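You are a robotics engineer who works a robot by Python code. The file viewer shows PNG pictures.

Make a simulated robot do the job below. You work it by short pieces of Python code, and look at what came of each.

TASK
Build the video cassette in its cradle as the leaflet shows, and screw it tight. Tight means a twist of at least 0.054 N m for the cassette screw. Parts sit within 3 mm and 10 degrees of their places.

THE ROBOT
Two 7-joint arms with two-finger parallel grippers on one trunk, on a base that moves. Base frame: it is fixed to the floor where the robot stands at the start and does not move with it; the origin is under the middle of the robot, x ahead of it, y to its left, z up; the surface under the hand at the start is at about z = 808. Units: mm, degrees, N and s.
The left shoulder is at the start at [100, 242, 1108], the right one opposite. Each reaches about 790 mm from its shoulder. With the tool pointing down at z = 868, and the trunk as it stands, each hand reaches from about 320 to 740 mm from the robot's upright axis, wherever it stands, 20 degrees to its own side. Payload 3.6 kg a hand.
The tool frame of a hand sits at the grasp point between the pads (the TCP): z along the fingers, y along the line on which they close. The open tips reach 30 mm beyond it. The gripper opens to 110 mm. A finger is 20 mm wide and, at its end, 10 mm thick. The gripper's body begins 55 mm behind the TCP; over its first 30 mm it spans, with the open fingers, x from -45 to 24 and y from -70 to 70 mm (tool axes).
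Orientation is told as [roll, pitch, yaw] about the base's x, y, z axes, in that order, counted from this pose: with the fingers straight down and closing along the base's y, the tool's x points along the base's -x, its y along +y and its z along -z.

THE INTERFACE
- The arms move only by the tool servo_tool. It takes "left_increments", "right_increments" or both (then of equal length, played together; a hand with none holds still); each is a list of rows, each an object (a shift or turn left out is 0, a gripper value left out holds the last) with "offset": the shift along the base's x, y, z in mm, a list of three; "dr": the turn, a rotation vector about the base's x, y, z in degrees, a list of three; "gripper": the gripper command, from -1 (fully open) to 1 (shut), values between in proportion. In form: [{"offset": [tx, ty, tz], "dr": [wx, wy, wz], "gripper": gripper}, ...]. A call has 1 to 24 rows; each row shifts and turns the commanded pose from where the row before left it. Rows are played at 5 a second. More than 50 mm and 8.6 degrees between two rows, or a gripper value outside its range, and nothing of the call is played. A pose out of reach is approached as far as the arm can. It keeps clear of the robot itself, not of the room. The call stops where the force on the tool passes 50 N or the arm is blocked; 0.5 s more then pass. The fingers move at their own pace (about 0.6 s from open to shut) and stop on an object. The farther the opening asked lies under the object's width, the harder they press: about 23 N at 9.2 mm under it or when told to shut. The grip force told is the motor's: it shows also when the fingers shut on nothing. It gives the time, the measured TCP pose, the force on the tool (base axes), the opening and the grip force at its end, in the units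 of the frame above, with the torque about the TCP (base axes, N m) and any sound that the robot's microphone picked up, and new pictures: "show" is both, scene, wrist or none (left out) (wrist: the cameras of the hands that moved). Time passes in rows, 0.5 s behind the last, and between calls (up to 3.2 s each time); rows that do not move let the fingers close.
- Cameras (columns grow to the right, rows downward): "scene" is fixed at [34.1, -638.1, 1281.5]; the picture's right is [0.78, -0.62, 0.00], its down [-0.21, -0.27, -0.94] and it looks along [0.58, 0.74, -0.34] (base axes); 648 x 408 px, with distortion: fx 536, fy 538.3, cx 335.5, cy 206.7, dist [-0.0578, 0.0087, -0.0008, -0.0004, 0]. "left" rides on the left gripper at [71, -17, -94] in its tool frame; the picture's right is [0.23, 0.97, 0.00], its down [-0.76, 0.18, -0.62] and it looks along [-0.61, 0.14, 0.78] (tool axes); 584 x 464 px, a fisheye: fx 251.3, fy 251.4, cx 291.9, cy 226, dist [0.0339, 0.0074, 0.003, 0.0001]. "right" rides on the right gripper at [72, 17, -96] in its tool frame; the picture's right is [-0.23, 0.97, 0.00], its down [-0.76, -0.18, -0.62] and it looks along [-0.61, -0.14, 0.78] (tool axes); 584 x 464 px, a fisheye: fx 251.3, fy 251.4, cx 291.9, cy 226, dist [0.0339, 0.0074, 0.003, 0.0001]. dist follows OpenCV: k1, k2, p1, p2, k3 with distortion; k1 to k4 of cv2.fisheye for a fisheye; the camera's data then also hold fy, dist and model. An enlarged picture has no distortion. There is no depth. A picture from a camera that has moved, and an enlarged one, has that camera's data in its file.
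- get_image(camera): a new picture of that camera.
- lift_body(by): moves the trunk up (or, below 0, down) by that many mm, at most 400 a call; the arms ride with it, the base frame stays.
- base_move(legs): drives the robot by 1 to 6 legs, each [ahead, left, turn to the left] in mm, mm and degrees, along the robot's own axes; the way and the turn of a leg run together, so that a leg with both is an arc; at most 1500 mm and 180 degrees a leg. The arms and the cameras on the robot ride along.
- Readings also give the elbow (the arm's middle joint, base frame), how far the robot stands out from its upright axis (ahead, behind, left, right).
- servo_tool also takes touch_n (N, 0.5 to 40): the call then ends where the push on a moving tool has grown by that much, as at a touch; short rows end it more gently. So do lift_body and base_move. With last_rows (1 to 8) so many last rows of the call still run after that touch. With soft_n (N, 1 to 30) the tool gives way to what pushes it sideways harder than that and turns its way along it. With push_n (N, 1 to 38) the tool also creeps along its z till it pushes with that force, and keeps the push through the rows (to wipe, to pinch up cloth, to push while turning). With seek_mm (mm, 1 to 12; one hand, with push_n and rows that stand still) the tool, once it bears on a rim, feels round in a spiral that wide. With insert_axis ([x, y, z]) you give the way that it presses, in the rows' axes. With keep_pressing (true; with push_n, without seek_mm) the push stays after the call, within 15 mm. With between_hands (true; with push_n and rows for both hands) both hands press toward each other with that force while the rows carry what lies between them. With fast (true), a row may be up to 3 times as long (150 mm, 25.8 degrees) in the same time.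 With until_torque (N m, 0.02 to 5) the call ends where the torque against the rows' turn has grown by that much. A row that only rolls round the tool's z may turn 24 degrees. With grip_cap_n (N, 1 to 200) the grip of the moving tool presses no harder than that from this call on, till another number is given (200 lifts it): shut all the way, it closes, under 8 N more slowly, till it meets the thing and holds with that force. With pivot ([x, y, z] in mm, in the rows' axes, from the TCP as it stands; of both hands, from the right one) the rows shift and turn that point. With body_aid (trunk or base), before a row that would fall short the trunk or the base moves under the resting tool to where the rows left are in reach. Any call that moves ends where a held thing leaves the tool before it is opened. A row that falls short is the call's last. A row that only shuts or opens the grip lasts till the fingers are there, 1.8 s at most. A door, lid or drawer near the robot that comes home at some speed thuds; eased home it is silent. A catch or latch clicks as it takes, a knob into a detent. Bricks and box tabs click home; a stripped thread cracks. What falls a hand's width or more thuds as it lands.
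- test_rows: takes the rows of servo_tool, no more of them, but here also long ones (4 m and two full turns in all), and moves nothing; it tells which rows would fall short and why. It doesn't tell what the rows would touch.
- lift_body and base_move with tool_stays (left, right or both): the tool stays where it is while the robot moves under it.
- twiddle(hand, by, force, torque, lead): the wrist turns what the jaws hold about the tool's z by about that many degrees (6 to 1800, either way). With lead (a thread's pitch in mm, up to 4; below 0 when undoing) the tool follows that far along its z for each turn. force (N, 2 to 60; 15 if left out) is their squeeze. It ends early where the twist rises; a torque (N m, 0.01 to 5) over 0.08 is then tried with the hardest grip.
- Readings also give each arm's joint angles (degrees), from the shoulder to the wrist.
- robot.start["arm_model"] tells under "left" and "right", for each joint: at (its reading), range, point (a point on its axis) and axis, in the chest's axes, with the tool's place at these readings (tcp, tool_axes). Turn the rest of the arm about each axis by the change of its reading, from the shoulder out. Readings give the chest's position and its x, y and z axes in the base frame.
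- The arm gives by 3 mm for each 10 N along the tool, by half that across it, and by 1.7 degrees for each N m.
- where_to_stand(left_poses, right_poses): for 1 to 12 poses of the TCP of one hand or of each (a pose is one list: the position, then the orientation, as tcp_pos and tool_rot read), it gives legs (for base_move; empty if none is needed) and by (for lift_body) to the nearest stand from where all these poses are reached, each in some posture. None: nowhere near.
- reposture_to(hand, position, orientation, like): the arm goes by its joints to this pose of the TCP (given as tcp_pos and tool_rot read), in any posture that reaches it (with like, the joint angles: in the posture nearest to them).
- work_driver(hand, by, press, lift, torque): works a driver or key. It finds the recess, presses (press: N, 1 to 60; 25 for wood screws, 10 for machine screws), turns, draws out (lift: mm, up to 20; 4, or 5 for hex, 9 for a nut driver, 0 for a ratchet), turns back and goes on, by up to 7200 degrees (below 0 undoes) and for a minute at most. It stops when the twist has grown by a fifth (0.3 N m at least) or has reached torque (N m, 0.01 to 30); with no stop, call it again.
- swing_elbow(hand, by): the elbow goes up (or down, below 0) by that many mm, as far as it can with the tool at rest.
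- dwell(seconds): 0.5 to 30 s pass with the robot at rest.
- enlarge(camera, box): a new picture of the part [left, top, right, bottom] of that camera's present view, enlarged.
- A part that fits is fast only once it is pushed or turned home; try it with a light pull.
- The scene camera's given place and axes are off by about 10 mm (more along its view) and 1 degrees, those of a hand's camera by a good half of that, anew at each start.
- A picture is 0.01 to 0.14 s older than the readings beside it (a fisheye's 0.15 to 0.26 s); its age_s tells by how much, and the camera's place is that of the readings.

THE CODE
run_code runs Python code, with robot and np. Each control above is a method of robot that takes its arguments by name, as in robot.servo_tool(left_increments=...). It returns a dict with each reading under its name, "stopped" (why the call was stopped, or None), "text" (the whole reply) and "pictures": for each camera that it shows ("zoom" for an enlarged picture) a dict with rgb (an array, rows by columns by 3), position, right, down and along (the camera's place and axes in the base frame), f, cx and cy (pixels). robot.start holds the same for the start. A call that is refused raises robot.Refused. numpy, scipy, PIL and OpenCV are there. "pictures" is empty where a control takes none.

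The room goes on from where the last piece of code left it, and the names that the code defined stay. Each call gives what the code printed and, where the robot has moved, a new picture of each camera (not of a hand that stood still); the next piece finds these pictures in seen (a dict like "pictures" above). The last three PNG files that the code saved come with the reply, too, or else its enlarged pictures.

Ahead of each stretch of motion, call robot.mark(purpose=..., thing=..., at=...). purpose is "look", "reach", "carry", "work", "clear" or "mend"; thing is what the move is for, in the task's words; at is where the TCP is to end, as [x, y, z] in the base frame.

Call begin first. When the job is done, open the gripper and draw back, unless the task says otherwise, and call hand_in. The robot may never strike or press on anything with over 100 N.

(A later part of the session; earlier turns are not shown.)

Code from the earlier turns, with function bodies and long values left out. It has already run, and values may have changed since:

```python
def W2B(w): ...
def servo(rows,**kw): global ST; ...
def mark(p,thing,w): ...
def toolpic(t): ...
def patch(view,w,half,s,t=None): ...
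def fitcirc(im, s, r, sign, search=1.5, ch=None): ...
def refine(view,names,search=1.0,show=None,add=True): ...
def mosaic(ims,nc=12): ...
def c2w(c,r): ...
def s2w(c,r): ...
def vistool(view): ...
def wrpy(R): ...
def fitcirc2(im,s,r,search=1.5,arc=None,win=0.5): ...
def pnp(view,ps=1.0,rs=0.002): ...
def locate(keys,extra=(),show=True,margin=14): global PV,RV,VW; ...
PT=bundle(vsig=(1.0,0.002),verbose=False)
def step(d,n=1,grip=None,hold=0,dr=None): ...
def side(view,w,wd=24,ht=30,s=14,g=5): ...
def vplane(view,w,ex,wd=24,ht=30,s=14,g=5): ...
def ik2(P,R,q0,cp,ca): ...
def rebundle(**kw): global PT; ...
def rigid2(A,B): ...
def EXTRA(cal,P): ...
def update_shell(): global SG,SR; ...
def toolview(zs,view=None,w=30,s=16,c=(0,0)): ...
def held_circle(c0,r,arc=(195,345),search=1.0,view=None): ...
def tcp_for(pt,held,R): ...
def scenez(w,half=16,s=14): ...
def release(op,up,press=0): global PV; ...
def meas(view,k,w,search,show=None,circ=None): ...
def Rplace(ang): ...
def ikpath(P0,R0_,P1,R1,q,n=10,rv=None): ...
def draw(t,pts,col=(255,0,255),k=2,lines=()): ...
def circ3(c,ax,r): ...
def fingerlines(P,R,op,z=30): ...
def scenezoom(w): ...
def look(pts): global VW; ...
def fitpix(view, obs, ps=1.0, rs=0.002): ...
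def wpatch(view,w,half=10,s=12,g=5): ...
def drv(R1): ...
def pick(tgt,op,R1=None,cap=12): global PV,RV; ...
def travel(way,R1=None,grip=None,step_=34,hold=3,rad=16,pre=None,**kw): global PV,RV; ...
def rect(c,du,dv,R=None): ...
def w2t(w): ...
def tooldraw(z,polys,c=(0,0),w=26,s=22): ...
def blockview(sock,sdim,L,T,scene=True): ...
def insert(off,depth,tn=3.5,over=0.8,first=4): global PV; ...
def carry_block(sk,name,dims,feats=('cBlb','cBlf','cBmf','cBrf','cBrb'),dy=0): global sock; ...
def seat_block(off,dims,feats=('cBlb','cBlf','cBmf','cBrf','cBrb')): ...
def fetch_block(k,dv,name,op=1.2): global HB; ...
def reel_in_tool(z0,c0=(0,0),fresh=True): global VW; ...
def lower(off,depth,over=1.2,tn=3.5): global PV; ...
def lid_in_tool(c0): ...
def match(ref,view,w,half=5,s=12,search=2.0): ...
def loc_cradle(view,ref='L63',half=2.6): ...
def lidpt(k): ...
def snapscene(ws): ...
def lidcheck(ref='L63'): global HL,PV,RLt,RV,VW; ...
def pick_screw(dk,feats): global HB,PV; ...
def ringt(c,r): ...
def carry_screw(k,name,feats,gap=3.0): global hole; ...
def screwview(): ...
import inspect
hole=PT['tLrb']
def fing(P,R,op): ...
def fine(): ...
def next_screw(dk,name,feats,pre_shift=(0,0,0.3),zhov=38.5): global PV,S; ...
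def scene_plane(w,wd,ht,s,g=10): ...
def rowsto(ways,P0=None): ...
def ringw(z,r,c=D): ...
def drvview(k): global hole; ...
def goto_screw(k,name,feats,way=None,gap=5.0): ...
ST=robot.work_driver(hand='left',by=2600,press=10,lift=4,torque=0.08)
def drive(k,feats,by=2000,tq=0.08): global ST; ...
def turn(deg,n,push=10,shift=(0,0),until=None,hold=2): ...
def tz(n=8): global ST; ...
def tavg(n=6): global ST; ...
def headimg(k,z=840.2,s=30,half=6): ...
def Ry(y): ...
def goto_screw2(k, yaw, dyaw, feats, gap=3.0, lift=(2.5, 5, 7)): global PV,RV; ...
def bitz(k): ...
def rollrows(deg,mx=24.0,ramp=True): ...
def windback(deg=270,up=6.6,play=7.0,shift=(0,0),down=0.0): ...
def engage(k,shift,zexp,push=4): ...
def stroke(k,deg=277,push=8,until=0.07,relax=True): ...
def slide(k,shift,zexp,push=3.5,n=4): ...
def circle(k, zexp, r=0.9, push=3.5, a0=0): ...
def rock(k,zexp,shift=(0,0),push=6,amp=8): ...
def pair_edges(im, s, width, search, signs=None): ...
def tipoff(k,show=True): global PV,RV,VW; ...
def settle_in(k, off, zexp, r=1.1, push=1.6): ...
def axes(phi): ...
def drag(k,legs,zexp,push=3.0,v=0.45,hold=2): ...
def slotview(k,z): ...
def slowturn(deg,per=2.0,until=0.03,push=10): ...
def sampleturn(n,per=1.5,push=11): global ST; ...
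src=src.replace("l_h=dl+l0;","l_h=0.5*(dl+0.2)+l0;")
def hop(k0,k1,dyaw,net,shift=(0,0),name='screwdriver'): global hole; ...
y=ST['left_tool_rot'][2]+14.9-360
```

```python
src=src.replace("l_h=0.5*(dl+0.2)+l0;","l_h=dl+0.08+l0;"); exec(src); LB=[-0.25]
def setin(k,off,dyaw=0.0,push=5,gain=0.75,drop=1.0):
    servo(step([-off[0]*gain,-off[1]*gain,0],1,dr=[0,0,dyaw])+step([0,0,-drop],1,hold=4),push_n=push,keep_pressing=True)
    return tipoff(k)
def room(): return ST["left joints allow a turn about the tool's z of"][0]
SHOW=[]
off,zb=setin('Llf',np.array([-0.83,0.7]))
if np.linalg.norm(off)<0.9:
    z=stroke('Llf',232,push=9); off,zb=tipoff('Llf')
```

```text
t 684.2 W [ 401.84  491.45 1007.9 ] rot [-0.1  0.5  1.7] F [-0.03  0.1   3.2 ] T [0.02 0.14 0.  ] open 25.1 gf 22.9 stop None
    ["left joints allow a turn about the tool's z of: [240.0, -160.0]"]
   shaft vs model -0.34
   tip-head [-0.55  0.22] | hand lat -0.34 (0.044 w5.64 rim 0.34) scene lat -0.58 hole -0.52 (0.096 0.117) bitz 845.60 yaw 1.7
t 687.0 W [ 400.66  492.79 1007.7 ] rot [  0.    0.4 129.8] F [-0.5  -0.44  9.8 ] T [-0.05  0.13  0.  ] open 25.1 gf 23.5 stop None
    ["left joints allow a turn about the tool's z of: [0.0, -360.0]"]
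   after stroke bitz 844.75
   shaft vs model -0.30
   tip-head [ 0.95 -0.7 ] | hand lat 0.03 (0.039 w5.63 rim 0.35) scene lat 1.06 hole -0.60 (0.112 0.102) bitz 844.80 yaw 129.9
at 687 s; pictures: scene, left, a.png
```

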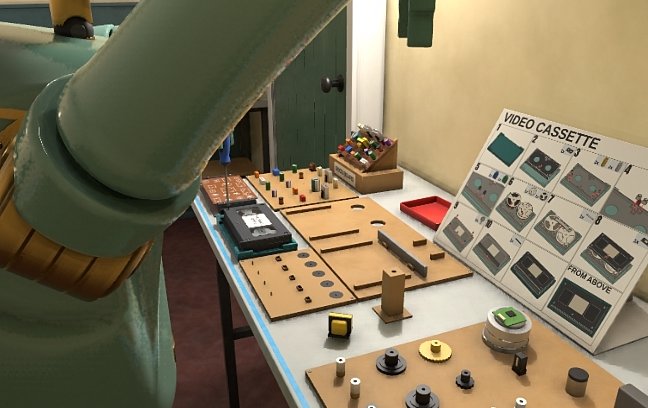

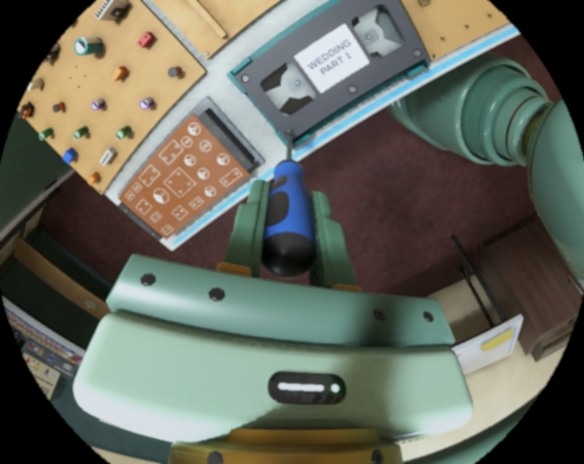

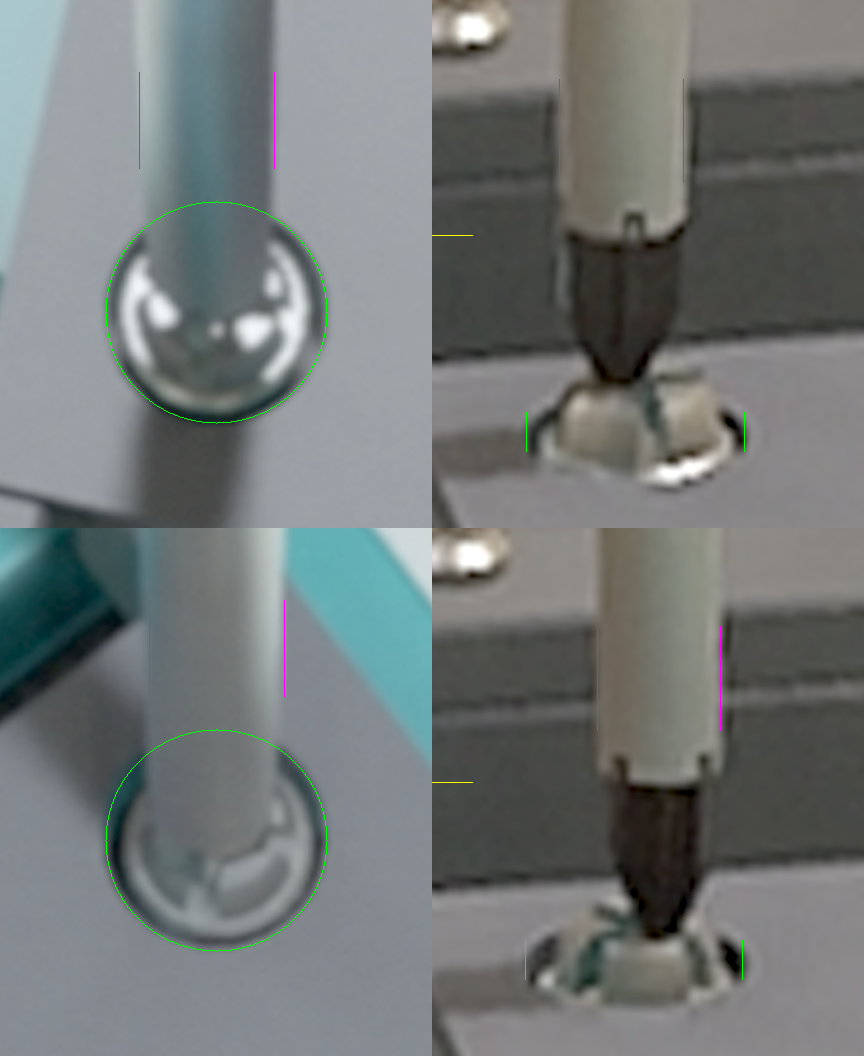

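```python
def cycle(k,back=270,deg=271,play=1.0,up=5.6,shift=(0,0)):
    windback(deg=back,up=up,play=play,shift=shift)
    off,zb=tipoff(k,show=False)
    if np.linalg.norm(off)>3.3: print('too far off'); tipoff(k); return None
    if np.linalg.norm(off)>1.5:
        servo(step([-off[0]*0.8,-off[1]*0.8,0],1,hold=2)); off,zb=tipoff(k,show=False)
    off,zb=setin(k,off)
    if np.linalg.norm(off)>1.0:
        print('off centre, not turning'); return None
    d=min(deg,room()+2)
    z=stroke(k,d,push=9)
    return z
SHOW=[]
for i in range(2):
    z=cycle('Llf')
    if z is None or ST['stopped']: break
off,zb=tipoff('Llf')
```

```text
t 690.8 W [ 401.59  492.42 1011.1 ] rot [-0.1  0.1 40.8] F [-0.44  0.09 -1.  ] T [-0.01  0.02 -0.03] open 25.1 gf 23.0 stop None
    ["left joints allow a turn about the tool's z of: [270.0, -120.0]"]
   shaft vs model -0.50
   tip-head [ 1.23 -0.06] | hand lat 1.02 (0.050 w5.48 rim 0.35) scene lat 1.22 hole -0.56 (0.054 0.104) bitz 847.95 yaw 40.9
t 692.1 W [ 400.56  491.63 1009.  ] rot [ 0.   0.1 40.7] F [-0.03 -1.04  3.3 ] T [-0.02  0.03  0.  ] open 25.1 gf 22.8 stop None
    ["left joints allow a turn about the tool's z of: [270.0, -120.0]"]
   shaft vs model -0.67
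   tip-head [-0.17 -0.68] | hand lat 0.28 (0.045 w5.47 rim 0.35) scene lat -0.04 hole -0.60 (0.110 0.098) bitz 844.75 yaw 40.8
t 695.2 W [ 399.91  492.49 1007.5 ] rot [ -0.1   0.3 130. ] F [ 0.04 -1.33  8.4 ] T [-0.12 -0.01  0.03] open 25.1 gf 23.0 stop None
    ["left joints allow a turn about the tool's z of: [0.0, -360.0]"]
   after stroke bitz 844.5
t 698.8 W [ 402.47  491.82 1010.6 ] rot [ 0.1  0.1 40.8] F [-0.3  -0.81 -0.7 ] T [ 0.01 -0.01 -0.03] open 25.1 gf 23.2 stop None
    ["left joints allow a turn about the tool's z of: [270.0, -120.0]"]
   shaft vs model -0.43
   tip-head [1.17 0.89] | hand lat 0.41 (0.047 w5.48 rim 0.35) scene lat 0.98 hole -0.70 (0.081 0.082) bitz 847.05 yaw 41.0
t 700.2 W [ 400.83  491.39 1008.2 ] rot [ 0.2  0.2 40.7] F [-0.26 -0.59  3.7 ] T [-0.03  0.07 -0.02] open 25.1 gf 23.0 stop None
    ["left joints allow a turn about the tool's z of: [270.0, -120.0]"]
   shaft vs model -0.43
   tip-head [-0.91 -0.91] | hand lat -0.18 (0.048 w5.46 rim 0.35) scene lat -0.72 hole -0.64 (0.110 0.099) bitz 844.15 yaw 40.7
off centre, not turning
   shaft vs model -0.45
   tip-head [-0.85 -0.75] | hand lat -0.24 (0.050 w5.46 rim 0.35) scene lat -0.70 hole -0.66 (0.109 0.099) bitz 844.15 yaw 40.7
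at 700 s; pictures: scene, left, a.png
```

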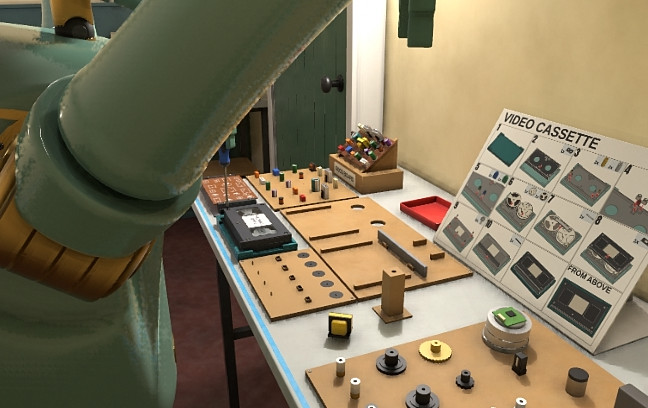

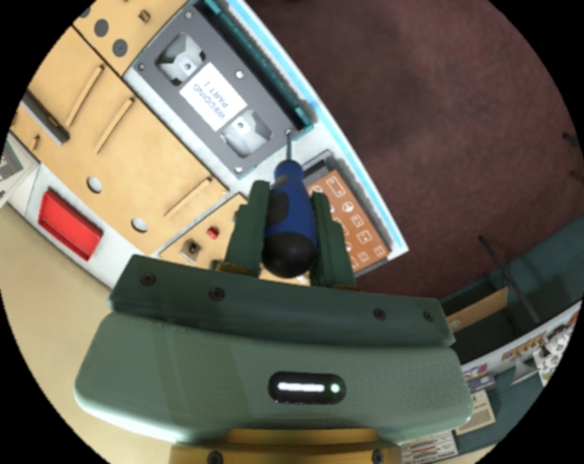

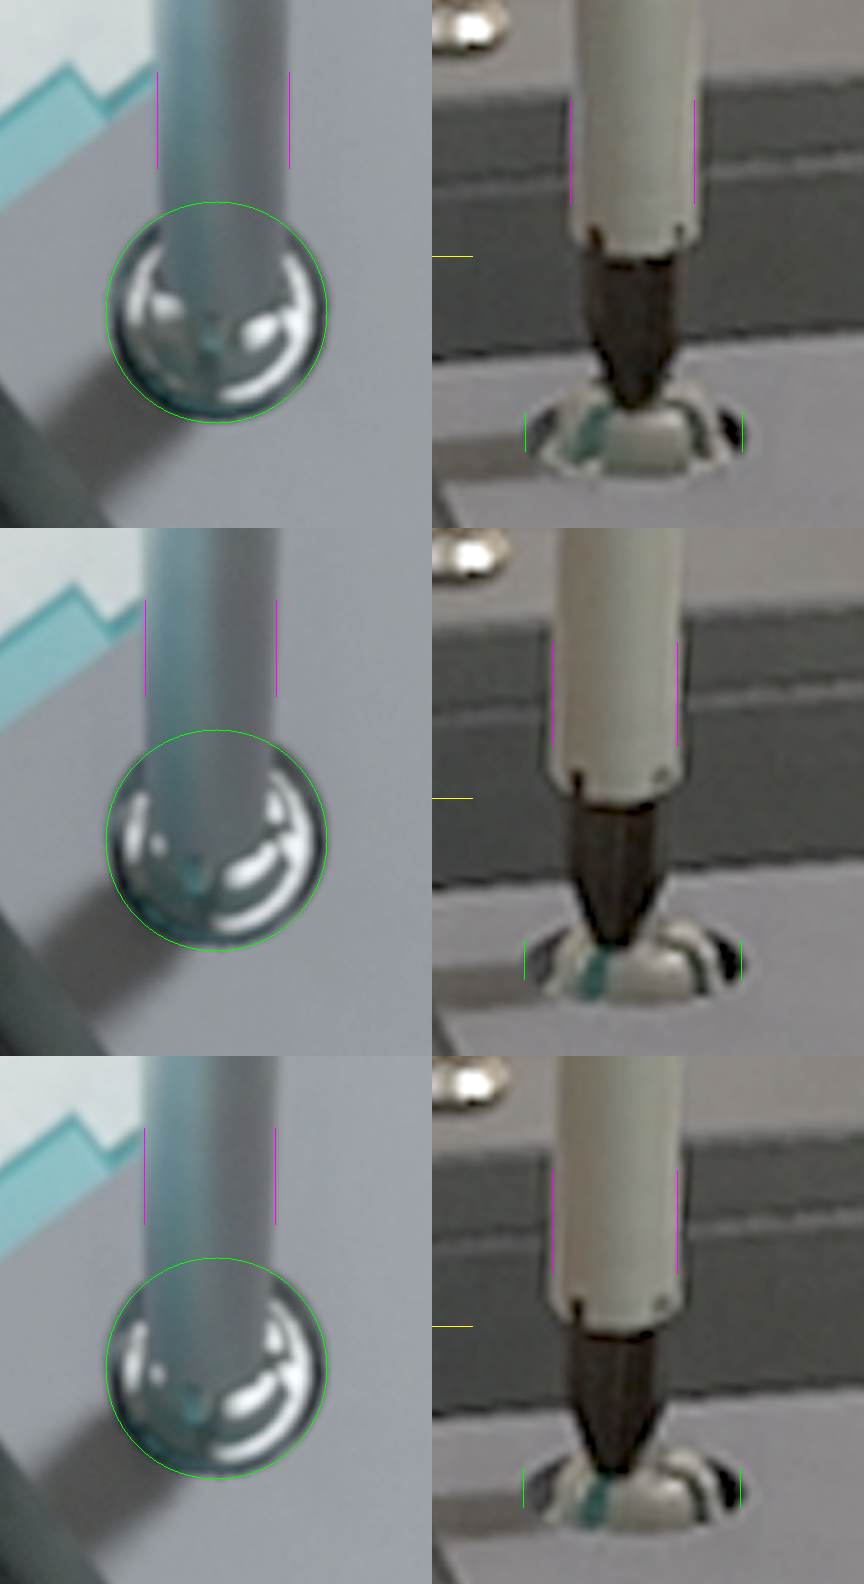

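```python
ea,eb=axes(40)
ok=drag('Llf',[1.9*ea],841.85,push=3.0,v=0.5,hold=1)
SHOW=[]; off,zb=tipoff('Llf')
if np.linalg.norm(off)<1.0:
    T=np.array(ST['left_torque']); sh=np.clip(np.array([-T[1],T[0]])/0.171*0.7,-1,1)
    rows=rollrows(-270)+step([0,0,0],1); rows=[{'offset':[float(sh[0]),float(sh[1]),0]}]+rows
    servo(rows,push_n=9,keep_pressing=True,until_torque=0.07); off,zb=tipoff('Llf')
```

```text
t 701.4 W [ 400.96  492.04 1008.  ] rot [ 0.1  0.4 40.9] F [-1.19  0.2   3.9 ] T [-0.    0.12  0.  ] open 25.1 gf 23.3 stop None
    ["left joints allow a turn about the tool's z of: [270.0, -120.0]"]
   drag bitz 844.25 841.85
   shaft vs model -0.56
   tip-head [-0.22 -0.43] | hand lat 0.08 (0.047 w5.48 rim 0.35) scene lat -0.14 hole -0.68 (0.103 0.093) bitz 844.25 yaw 40.8
t 704.8 W [ 399.43  490.81 1007.3 ] rot [ -0.3   0.4 131.1] F [ 0.15 -0.17  9.  ] T [-0.09  0.04  0.03] open 25.1 gf 23.3 stop None
    ["left joints allow a turn about the tool's z of: [0.0, -360.0]"]
   shaft vs model -0.50
   tip-head [ 1.38 -1.54] | hand lat -0.36 (0.048 w5.63 rim 0.33) scene lat 1.64 hole -0.64 (0.106 0.109) bitz 843.50 yaw 131.0
at 705 s; pictures: scene, left, a.png
```

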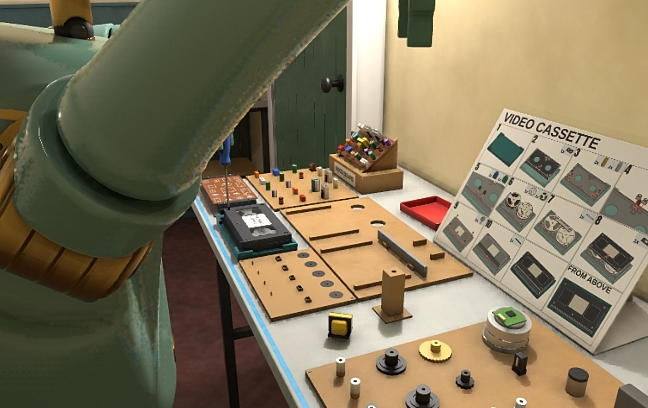

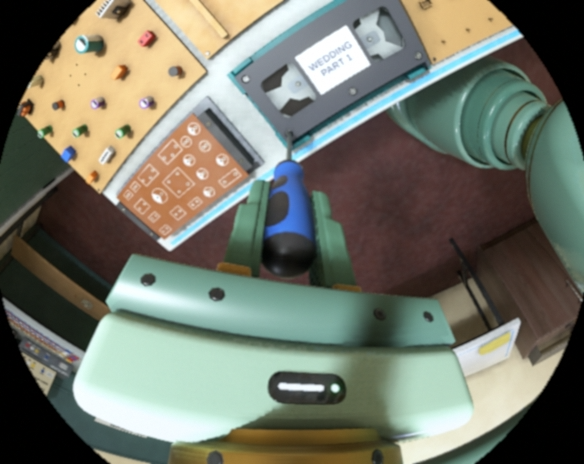

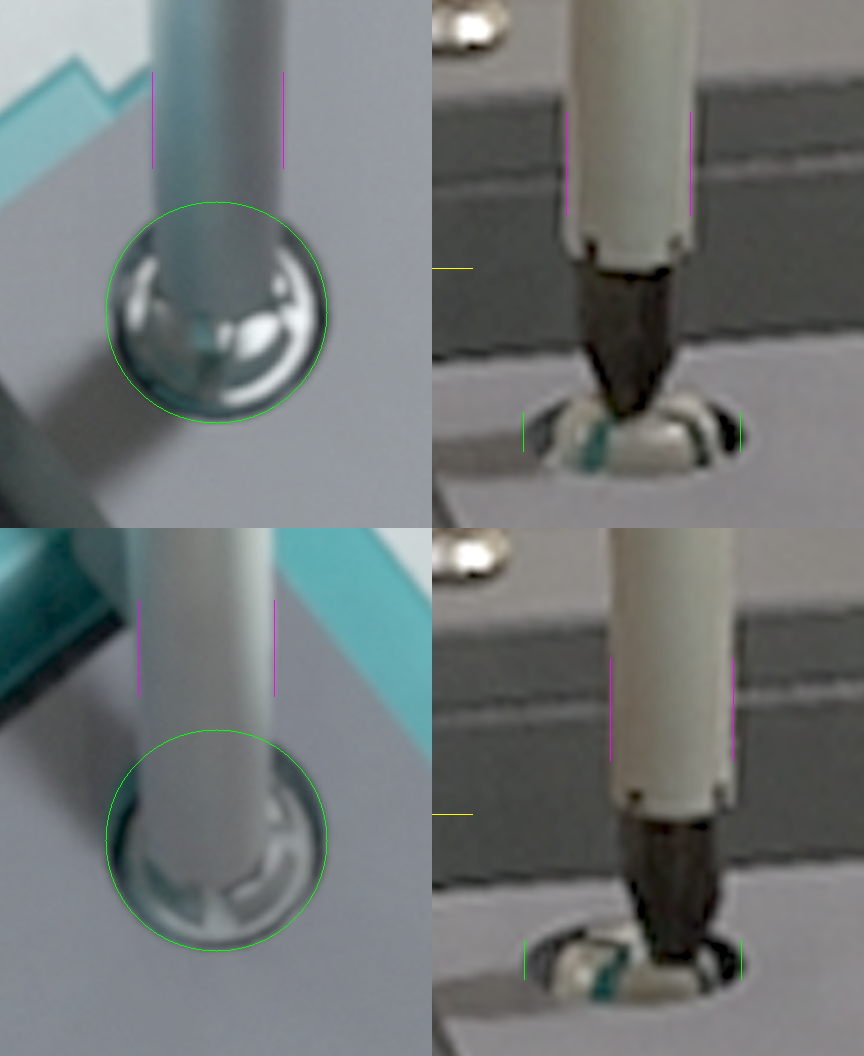

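```python
rows=[{'offset':[0,0,0],'dr':[0,0,24.0]} for _ in range(4)]
for name,kw,rr in [('pivot',dict(pivot=[2.0,0.0,-171.0]),rows),('offset',{},[{'offset':[0.8,0,0],'dr':[0,0,24.0]}]*3)]:
    try: print(name,robot.test_rows(left_increments=rr,**kw)['text'])
    except Exception as e: print(name,'refused',e)
locate(['bs3','bs1','d1','d2'],extra=[hole,hole+[0,0,15]],show=False)
print(w2t(hole+[1.38-0.6,-1.54,0]))
print(ST['left_tool_rot'])
```

```text
pivot every row is in reach
offset every row is in reach
L172 vis [ 400.67  490.55 1007.31] [ -0.31   0.41 131.41] | reading-vis [-1.24  0.26 -0.01] | cam corr [1.23 0.94 0.2 ] [ 0.04 -0.09  0.38] {'bs3': 0.5, 'bs1': 0.6}
[  0.43   0.18 169.9 ]
[-0.3, 0.4, 116.2]
at 705 s; pictures: scene, 1670_zoom.png, 1671_zoom.png, 1672_zoom.png
```

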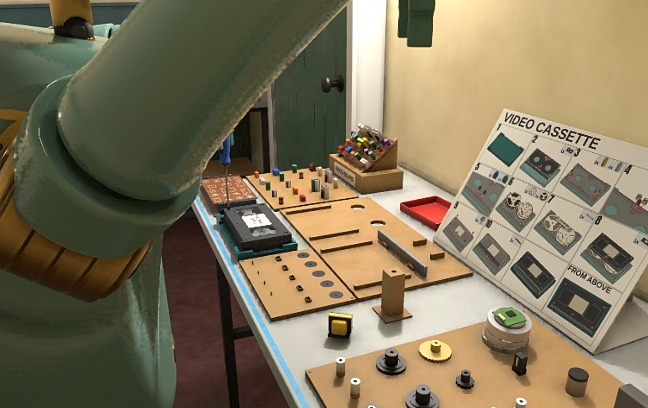

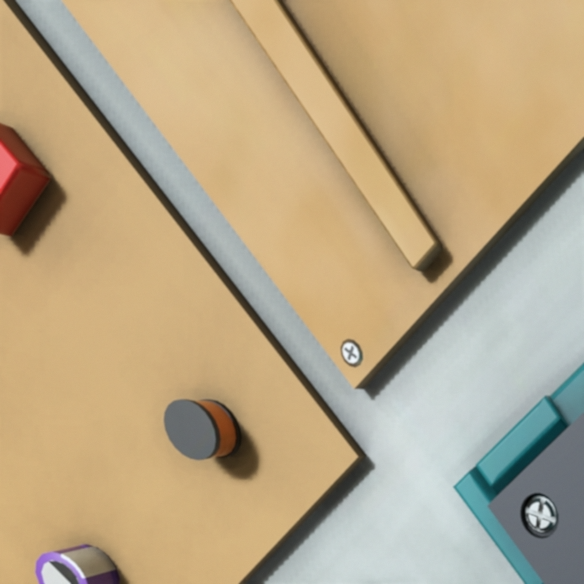

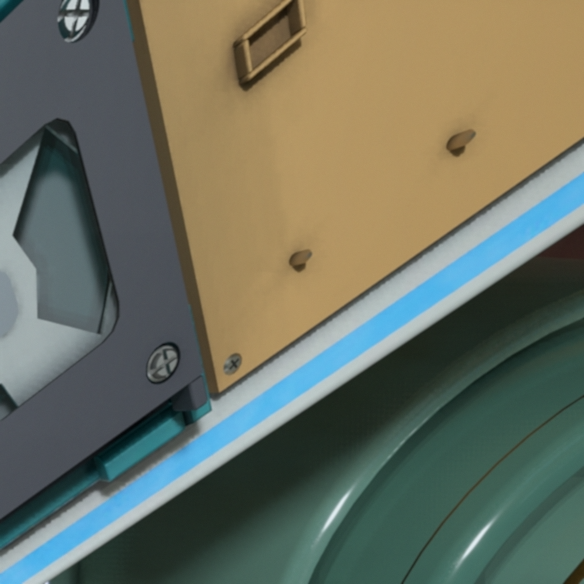

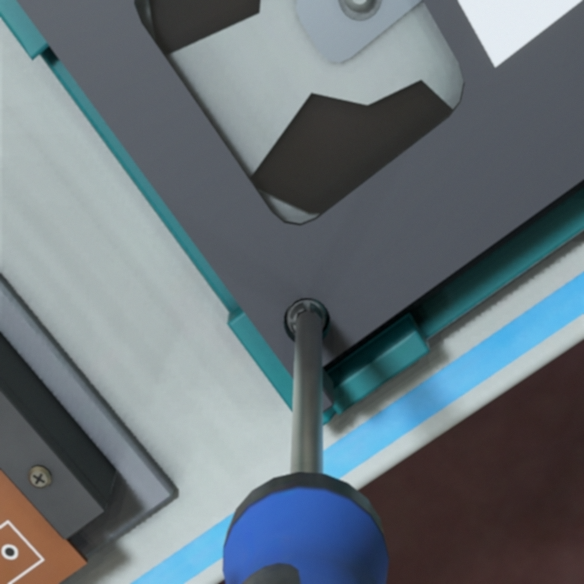

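```python
def windback(deg=270,up=6.6,play=1.0,shift=(0,0),down=1.6):
    rows=[{'offset':[0,0,up*0.35],'dr':[0,0,play]},{'offset':[0,0,up*0.65]}]
    rr=rollrows(deg,mx=25.0)
    for r_ in rr: r_['offset']=[float(a) for a in W2B([shift[0],shift[1],0])/len(rr)]
    rows+=rr+step([0,0,-down],1,hold=2)
    servo(rows,fast=True)
def cycle(k,back=270,deg=271,play=1.0,up=6.4,shift=(0,0),phi=None):
    windback(deg=back,up=up,play=play,shift=shift)
    off,zb=tipoff(k,show=False)
    if np.linalg.norm(off)>3.3: print('too far off'); tipoff(k); return None
    if np.linalg.norm(off)>1.6:
        servo(step([-off[0]*0.8,-off[1]*0.8,0],1,hold=2)); off,zb=tipoff(k,show=False)
    off,zb=setin(k,off,gain=0.65)
    if np.linalg.norm(off)>1.3:
        print('off centre, not turning'); return None
    d=min(deg,room()+2)
    return stroke(k,d,push=9)
SHOW=[]
for i in range(2):
    z=cycle('Llf',deg=270)
    if z is None or ST['stopped']: break
off,zb=tipoff('Llf')
```

```text
t 708.3 W [ 401.13  493.75 1008.5 ] rot [ 0.   0.1 42. ] F [-0.06 -0.53 -0.3 ] T [ 0.02 -0.04 -0.02] open 25.1 gf 22.9 stop None
    ["left joints allow a turn about the tool's z of: [280.0, -120.0]"]
   shaft vs model -0.68
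   tip-head [-0.85 -0.52] | hand lat -0.37 (0.045 w5.48 rim 0.35) scene lat -0.74 hole -0.68 (0.103 0.093) bitz 845.50 yaw 42.1
t 709.9 W [ 401.47  493.63 1006.4 ] rot [ 0.   0.  41.9] F [-0.26 -0.17  3.5 ] T [-0.04 -0.   -0.02] open 25.1 gf 22.9 stop None
    ["left joints allow a turn about the tool's z of: [270.0, -120.0]"]
   shaft vs model -0.56
   tip-head [0.37 0.9 ] | hand lat -0.23 (0.045 w5.48 rim 0.32) scene lat 0.20 hole -0.64 (0.114 0.112) bitz 844.30 yaw 41.9
t 713.1 W [ 402.04  492.64 1006.3 ] rot [  0.4   0.4 131.9] F [-0.45 -1.05  8.  ] T [-0.26  0.09  0.01] open 25.1 gf 23.3 stop None
    ["left joints allow a turn about the tool's z of: [0.0, -360.0]"]
   after stroke bitz 842.75
t 716.9 W [ 402.3   493.23 1008.8 ] rot [ 0.   0.2 42.8] F [ 0.58  0.15 -0.2 ] T [-0.    0.01  0.02] open 25.1 gf 23.5 stop None
    ["left joints allow a turn about the tool's z of: [280.0, -120.0]"]
   shaft vs model -0.77
   tip-head [0.64 0.71] | hand lat 0.11 (0.047 w5.49 rim 0.31) scene lat 0.50 hole -0.66 (0.113 0.109) bitz 844.90 yaw 42.8
t 718.2 W [ 402.13  493.08 1006.3 ] rot [ 0.  -0.1 43.3] F [-0.21 -0.37  3.4 ] T [ 0.07 -0.08  0.01] open 25.1 gf 23.0 stop None
    ["left joints allow a turn about the tool's z of: [280.0, -120.0]"]
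   shaft vs model -0.69
   tip-head [0.61 0.86] | hand lat 0.01 (0.047 w5.47 rim 0.31) scene lat 0.44 hole -0.60 (0.116 0.121) bitz 843.75 yaw 43.3
t 721.3 W [ 401.93  492.3  1004.4 ] rot [  0.4   0.3 133.2] F [-1.53 -1.24  8.3 ] T [-0.24  0.09  0.01] open 25.1 gf 23.1 stop None
    ["left joints allow a turn about the tool's z of: [0.0, -360.0]"]
   after stroke bitz 842.35
   shaft vs model -0.61
   tip-head [ 0.72 -0.62] | hand lat -0.13 (0.034 w5.78 rim 0.30) scene lat 0.82 hole -0.62 (0.133 0.094) bitz 842.35 yaw 133.3
at 721 s; pictures: scene, a.png
```

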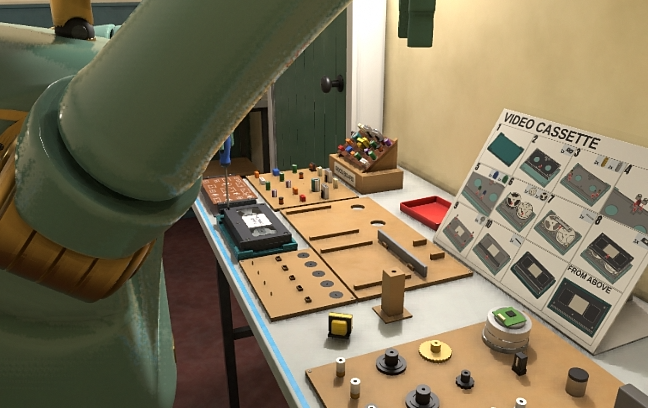

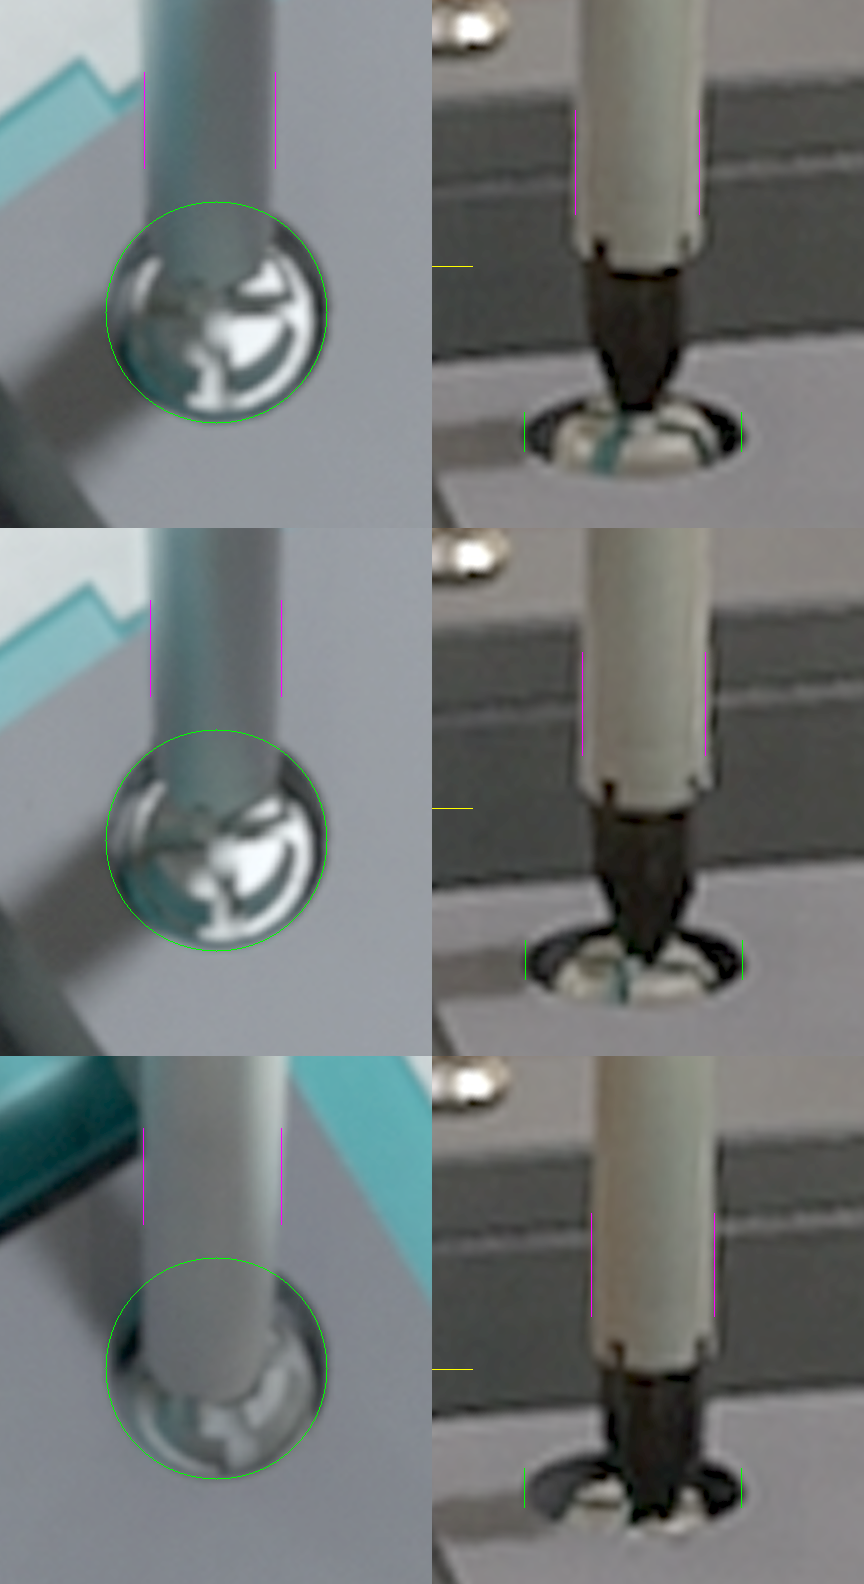

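```python
windback(deg=213,up=7.6,play=0.0,shift=(-0.3,-0.6),down=1.4)
SHOW=[]; off,zb=tipoff('Llf'); slotview('Llf',837.0)
```

```text
t 724.6 W [ 400.12  491.72 1009.5 ] rot [  0.    0.2 -13.9] F [ 0.52 -0.38 -1.5 ] T [ 0.   -0.05 -0.02] open 25.1 gf 22.7 stop None
    ["left joints allow a turn about the tool's z of: [220.0, -180.0]"]
   shaft vs model -0.83
   tip-head [0.2  0.01] | hand lat -0.02 (0.024 w5.62 rim 0.24) scene lat 0.20 hole -0.70 (0.100 0.078) bitz 845.90 yaw -14.0
at 725 s; pictures: scene, left, a.png, b.png
```

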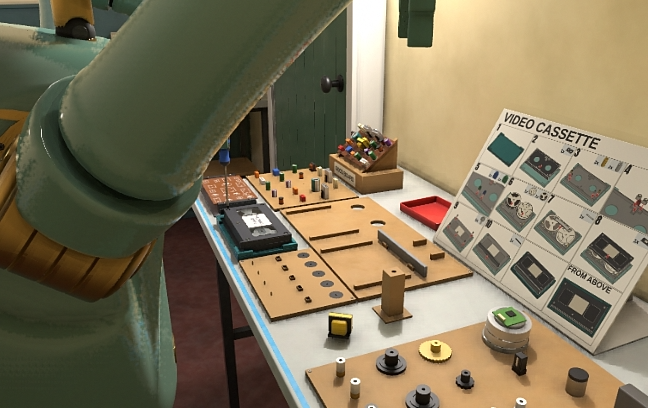

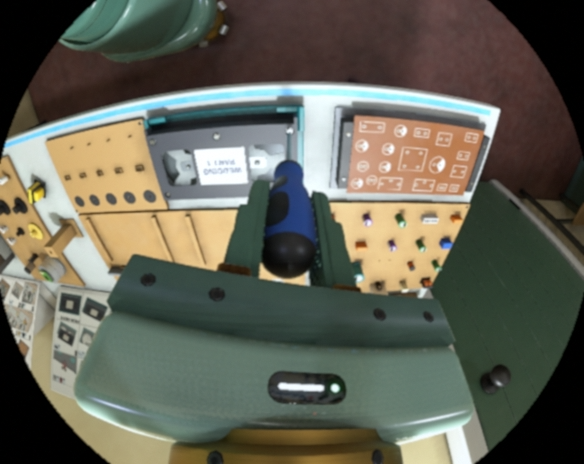

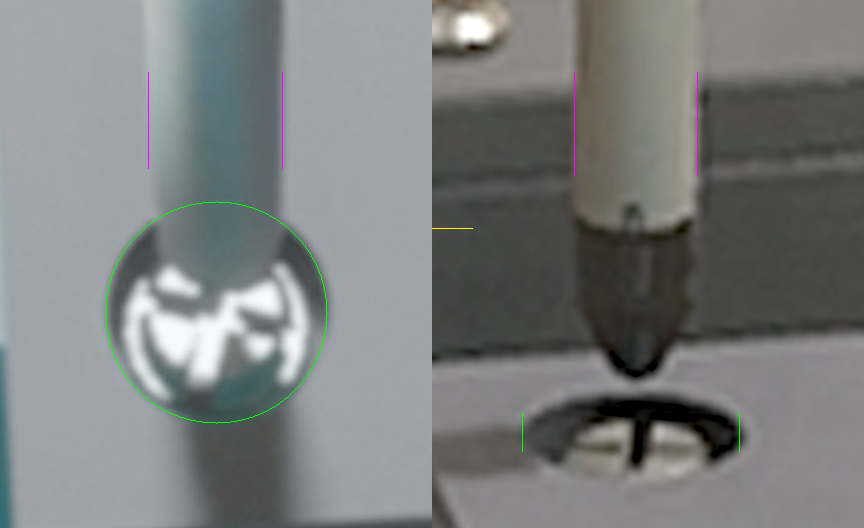

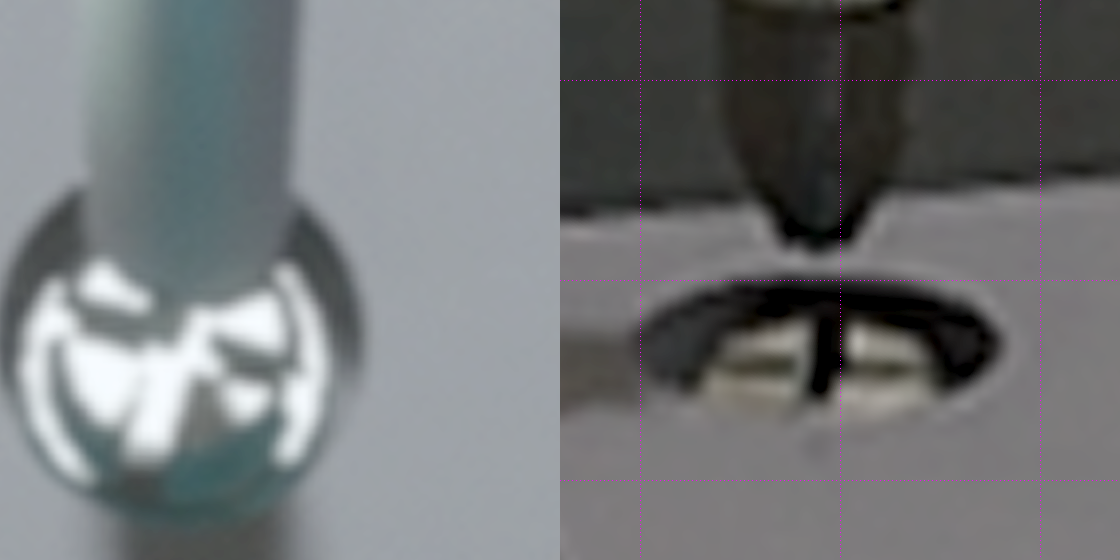

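```python
mark('work','left front screw',hole*[1,1,0]+[0,0,1004])
servo(step([0,0,-1.5],1,dr=[0,0,2.5])+step([0,0,-1.0],1,hold=5),push_n=5,keep_pressing=True)
SHOW=[]; off,zb=tipoff('Llf')
```

```text
t 726.2 W [ 400.66  491.24 1005.5 ] rot [  0.1   0.2 -11.5] F [ 0.63 -0.04  4.3 ] T [0.02 0.04 0.  ] open 25.1 gf 23.6 stop None
    ["left joints allow a turn about the tool's z of: [220.0, -170.0]"]
   shaft vs model -0.65
   tip-head [0.4  0.63] | hand lat -0.62 (0.035 w5.62 rim 0.26) scene lat 0.28 hole -0.60 (0.115 0.108) bitz 843.10 yaw -11.5
at 726 s; pictures: scene, left, a.png
```

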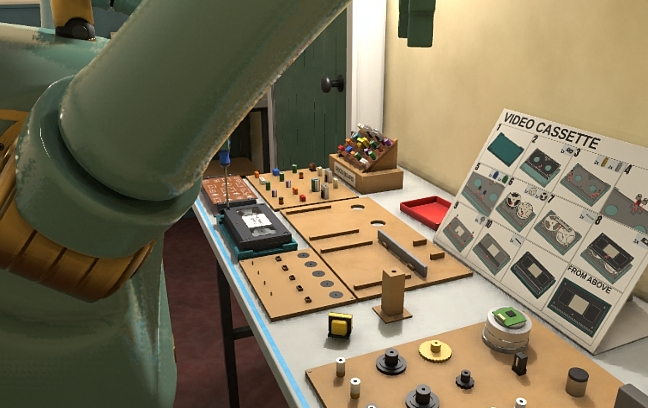

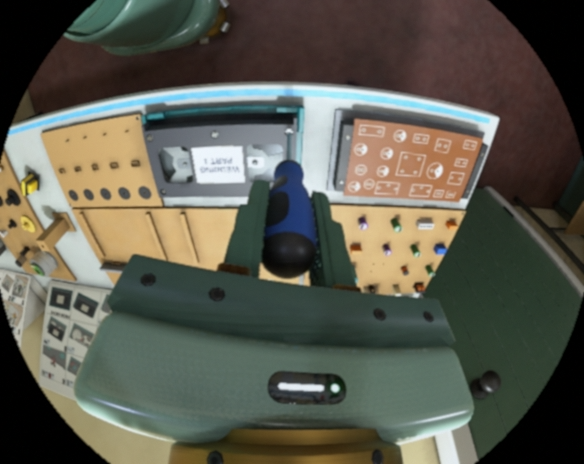

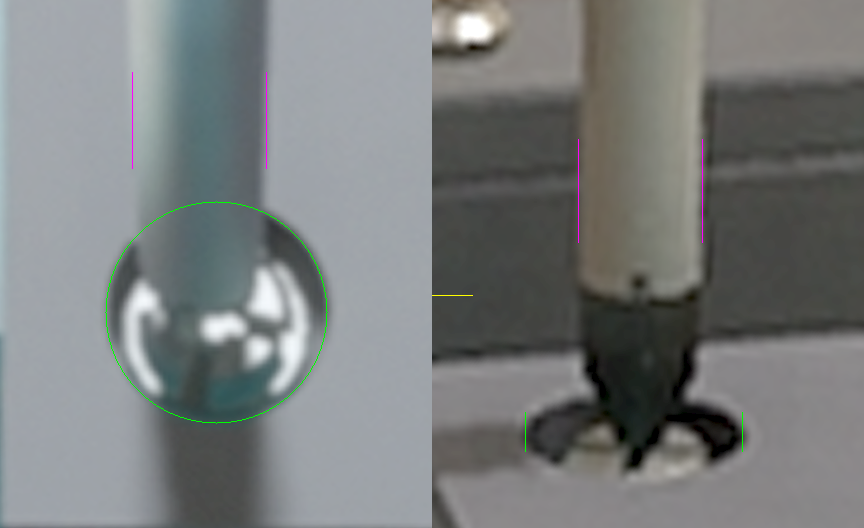

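```python
ea,eb=axes(-13)
ok=drag('Llf',[-1.5*eb-0.3*ea],840.2,push=3.0,v=0.25,hold=2)
SHOW=[]; off,zb=tipoff('Llf')
```

```text
t 728.4 W [ 401.19  490.03 1004.  ] rot [  0.3   0.1 -11.6] F [-0.19  1.5   3.3 ] T [ 0.23 -0.    0.  ] open 25.1 gf 22.6 stop None
    ["left joints allow a turn about the tool's z of: [220.0, -170.0]"]
   drag bitz 840.5 840.2
   shaft vs model -0.61
   tip-head [ 0.09 -0.18] | hand lat 0.18 (0.032 w5.47 rim 0.25) scene lat 0.12 hole -0.56 (0.110 0.096) bitz 840.75 yaw -11.6
at 728 s; pictures: scene, a.png
```

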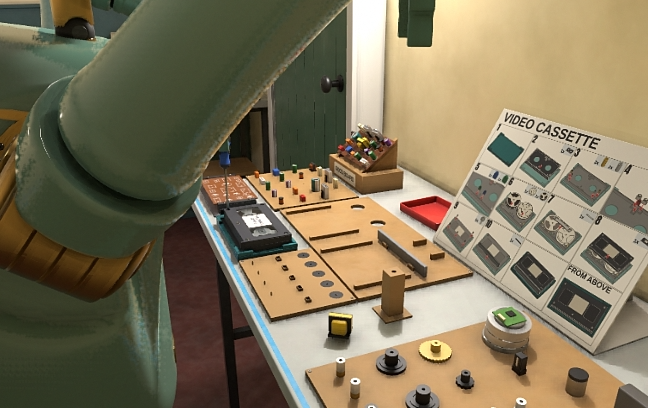

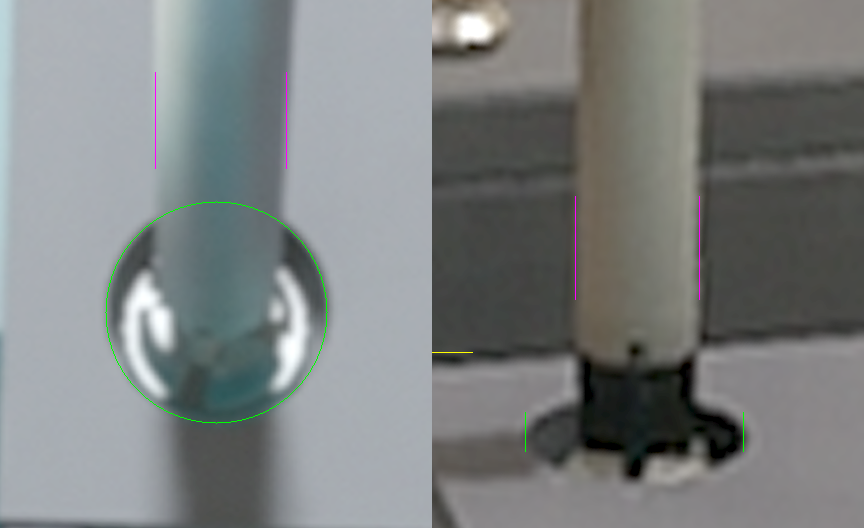

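```python
def relax(push=11):
    T=np.array(ST['left_torque']); sh=np.clip(np.array([-T[1],T[0]])/0.171*0.8,-1.5,1.5)*(np.abs(T[[1,0]])>0.05)
    servo([{'offset':[float(sh[0]),float(sh[1]),0]}]+step([0,0,0],2),push_n=push,keep_pressing=True)
relax()
st,dy=slowturn(168,per=7.0,until=0.065,push=11)
print(bitz('Llf'),room())
sampleturn(8,per=2.5)
```

```text
t 729.3 W [ 401.3   490.38 1003.9 ] rot [  0.2   0.2 -11.6] F [-0.34 -0.3  11.1 ] T [0.07 0.1  0.01] open 25.1 gf 23.3 stop None
    ["left joints allow a turn about the tool's z of: [220.0, -170.0]"]
t 735.3 W [ 401.02  489.89 1003.  ] rot [ -0.2  -0.2 180.7] F [-0.98  0.57  8.3 ] T [0.02 0.07 0.02] open 25.1 gf 22.7 stop None
    ["left joints allow a turn about the tool's z of: [50.0, -340.0]"]
   turned 167.7 in 6.0 s, Tz 0.02
840.75 50.0
   Tz [0.04, 0.04, 0.08, 0.02, -0.01, 0.04, 0.1, 0.08] mean 0.049 +- 0.007 t 740.6 [30.0, -360.0]
at 741 s; pictures: scene, left, 1725_zoom.png
```

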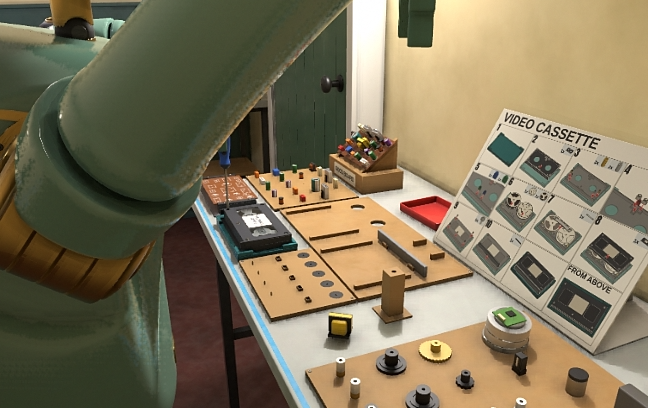

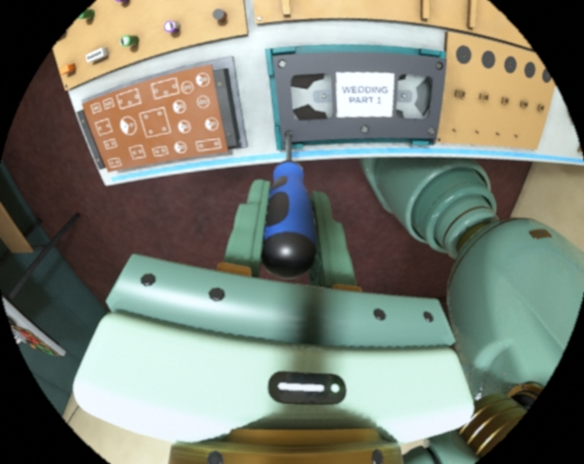

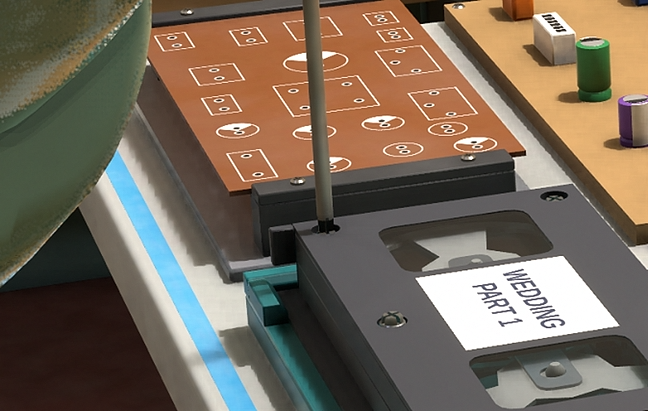

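```python
sampleturn(14,per=2.0)
print(ST['text'].split('\n')[-3:], ST['left_joint angles'])
SHOW=[]; off,zb=tipoff('Llf')
```

```text
Tz [0.04, 0.05, 0.04, 0.01, 0.06, 0.1, 0.12, 0.08, 0.11, 0.06, 0.09, 0.08, 0.08, 0.15] mean 0.076 +- 0.005 t 749.4 [0.0, -360.0]
['stands out: [456.0, 327.0, 615.0, 463.0]', 'chest position: [137.3, -19.4, 1136.5]', 'chest axes: [[0.9488, -0.2476, -0.196], [0.2526, 0.9676, 0.0006], [0.1895, -0.05, 0.9806]]'] [63.0, 104.8, -46.6, 121.7, 136.6, -109.7, -171.7]
   shaft vs model -0.23
   tip-head [ 0.19 -0.07] | hand lat 0.05 (0.037 w5.78 rim 0.27) scene lat 0.20 hole -0.58 (0.120 0.085) bitz 840.05 yaw 132.8
at 749 s; pictures: scene, left, a.png
```

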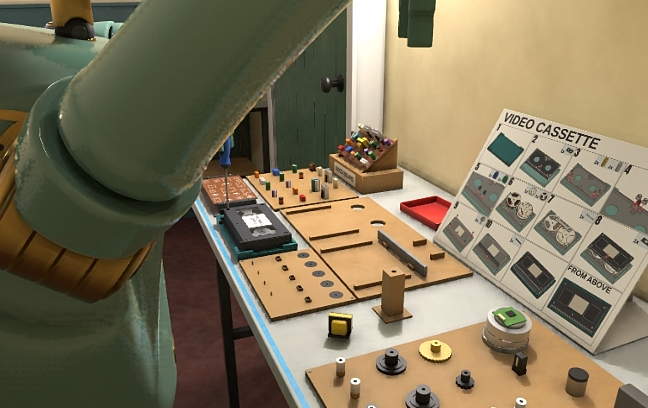

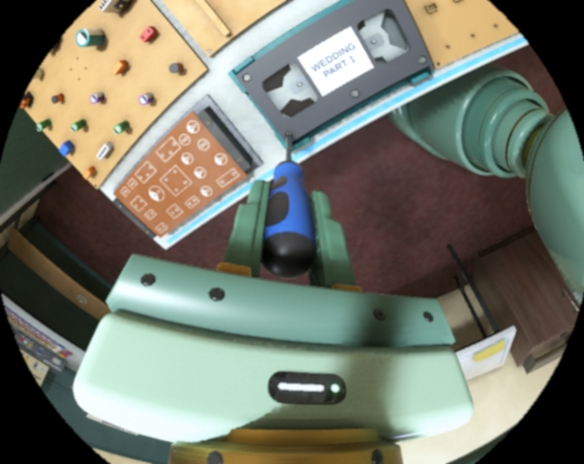

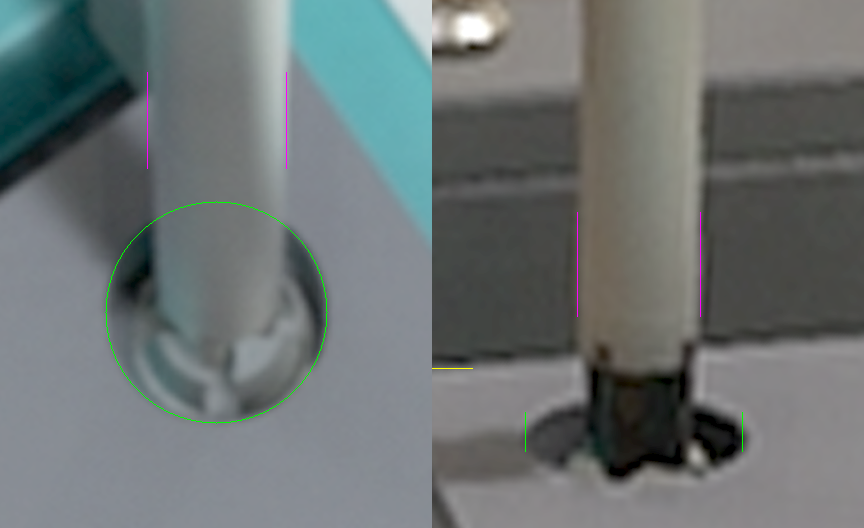

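```python
y=ST['left_tool_rot'][2]+14.9-360; print(y)
hop('Llf','Lmf',22.8-y,11.0,shift=(0.3,0))
SHOW=[]; off,zb=tipoff('Lmf'); slotview('Lmf',840.2)
```

```text
-227.3
t 753.6 W [ 401.7  407.6 1009.9] rot [ 0.   0.2 22.6] F [-0.46 -0.23 -0.1 ] T [ 0.02  0.01 -0.03] open 25.1 gf 22.8 stop None
    ["left joints allow a turn about the tool's z of: [270.0, -120.0]"]
   shaft vs model -0.05
   tip-head [0.31 1.2 ] | hand lat -0.81 (0.077 w5.48 rim 0.34) scene lat 0.06 hole 0.02 (0.106 0.146) bitz 846.80 yaw 22.6
at 754 s; pictures: scene, left, a.png, b.png
```

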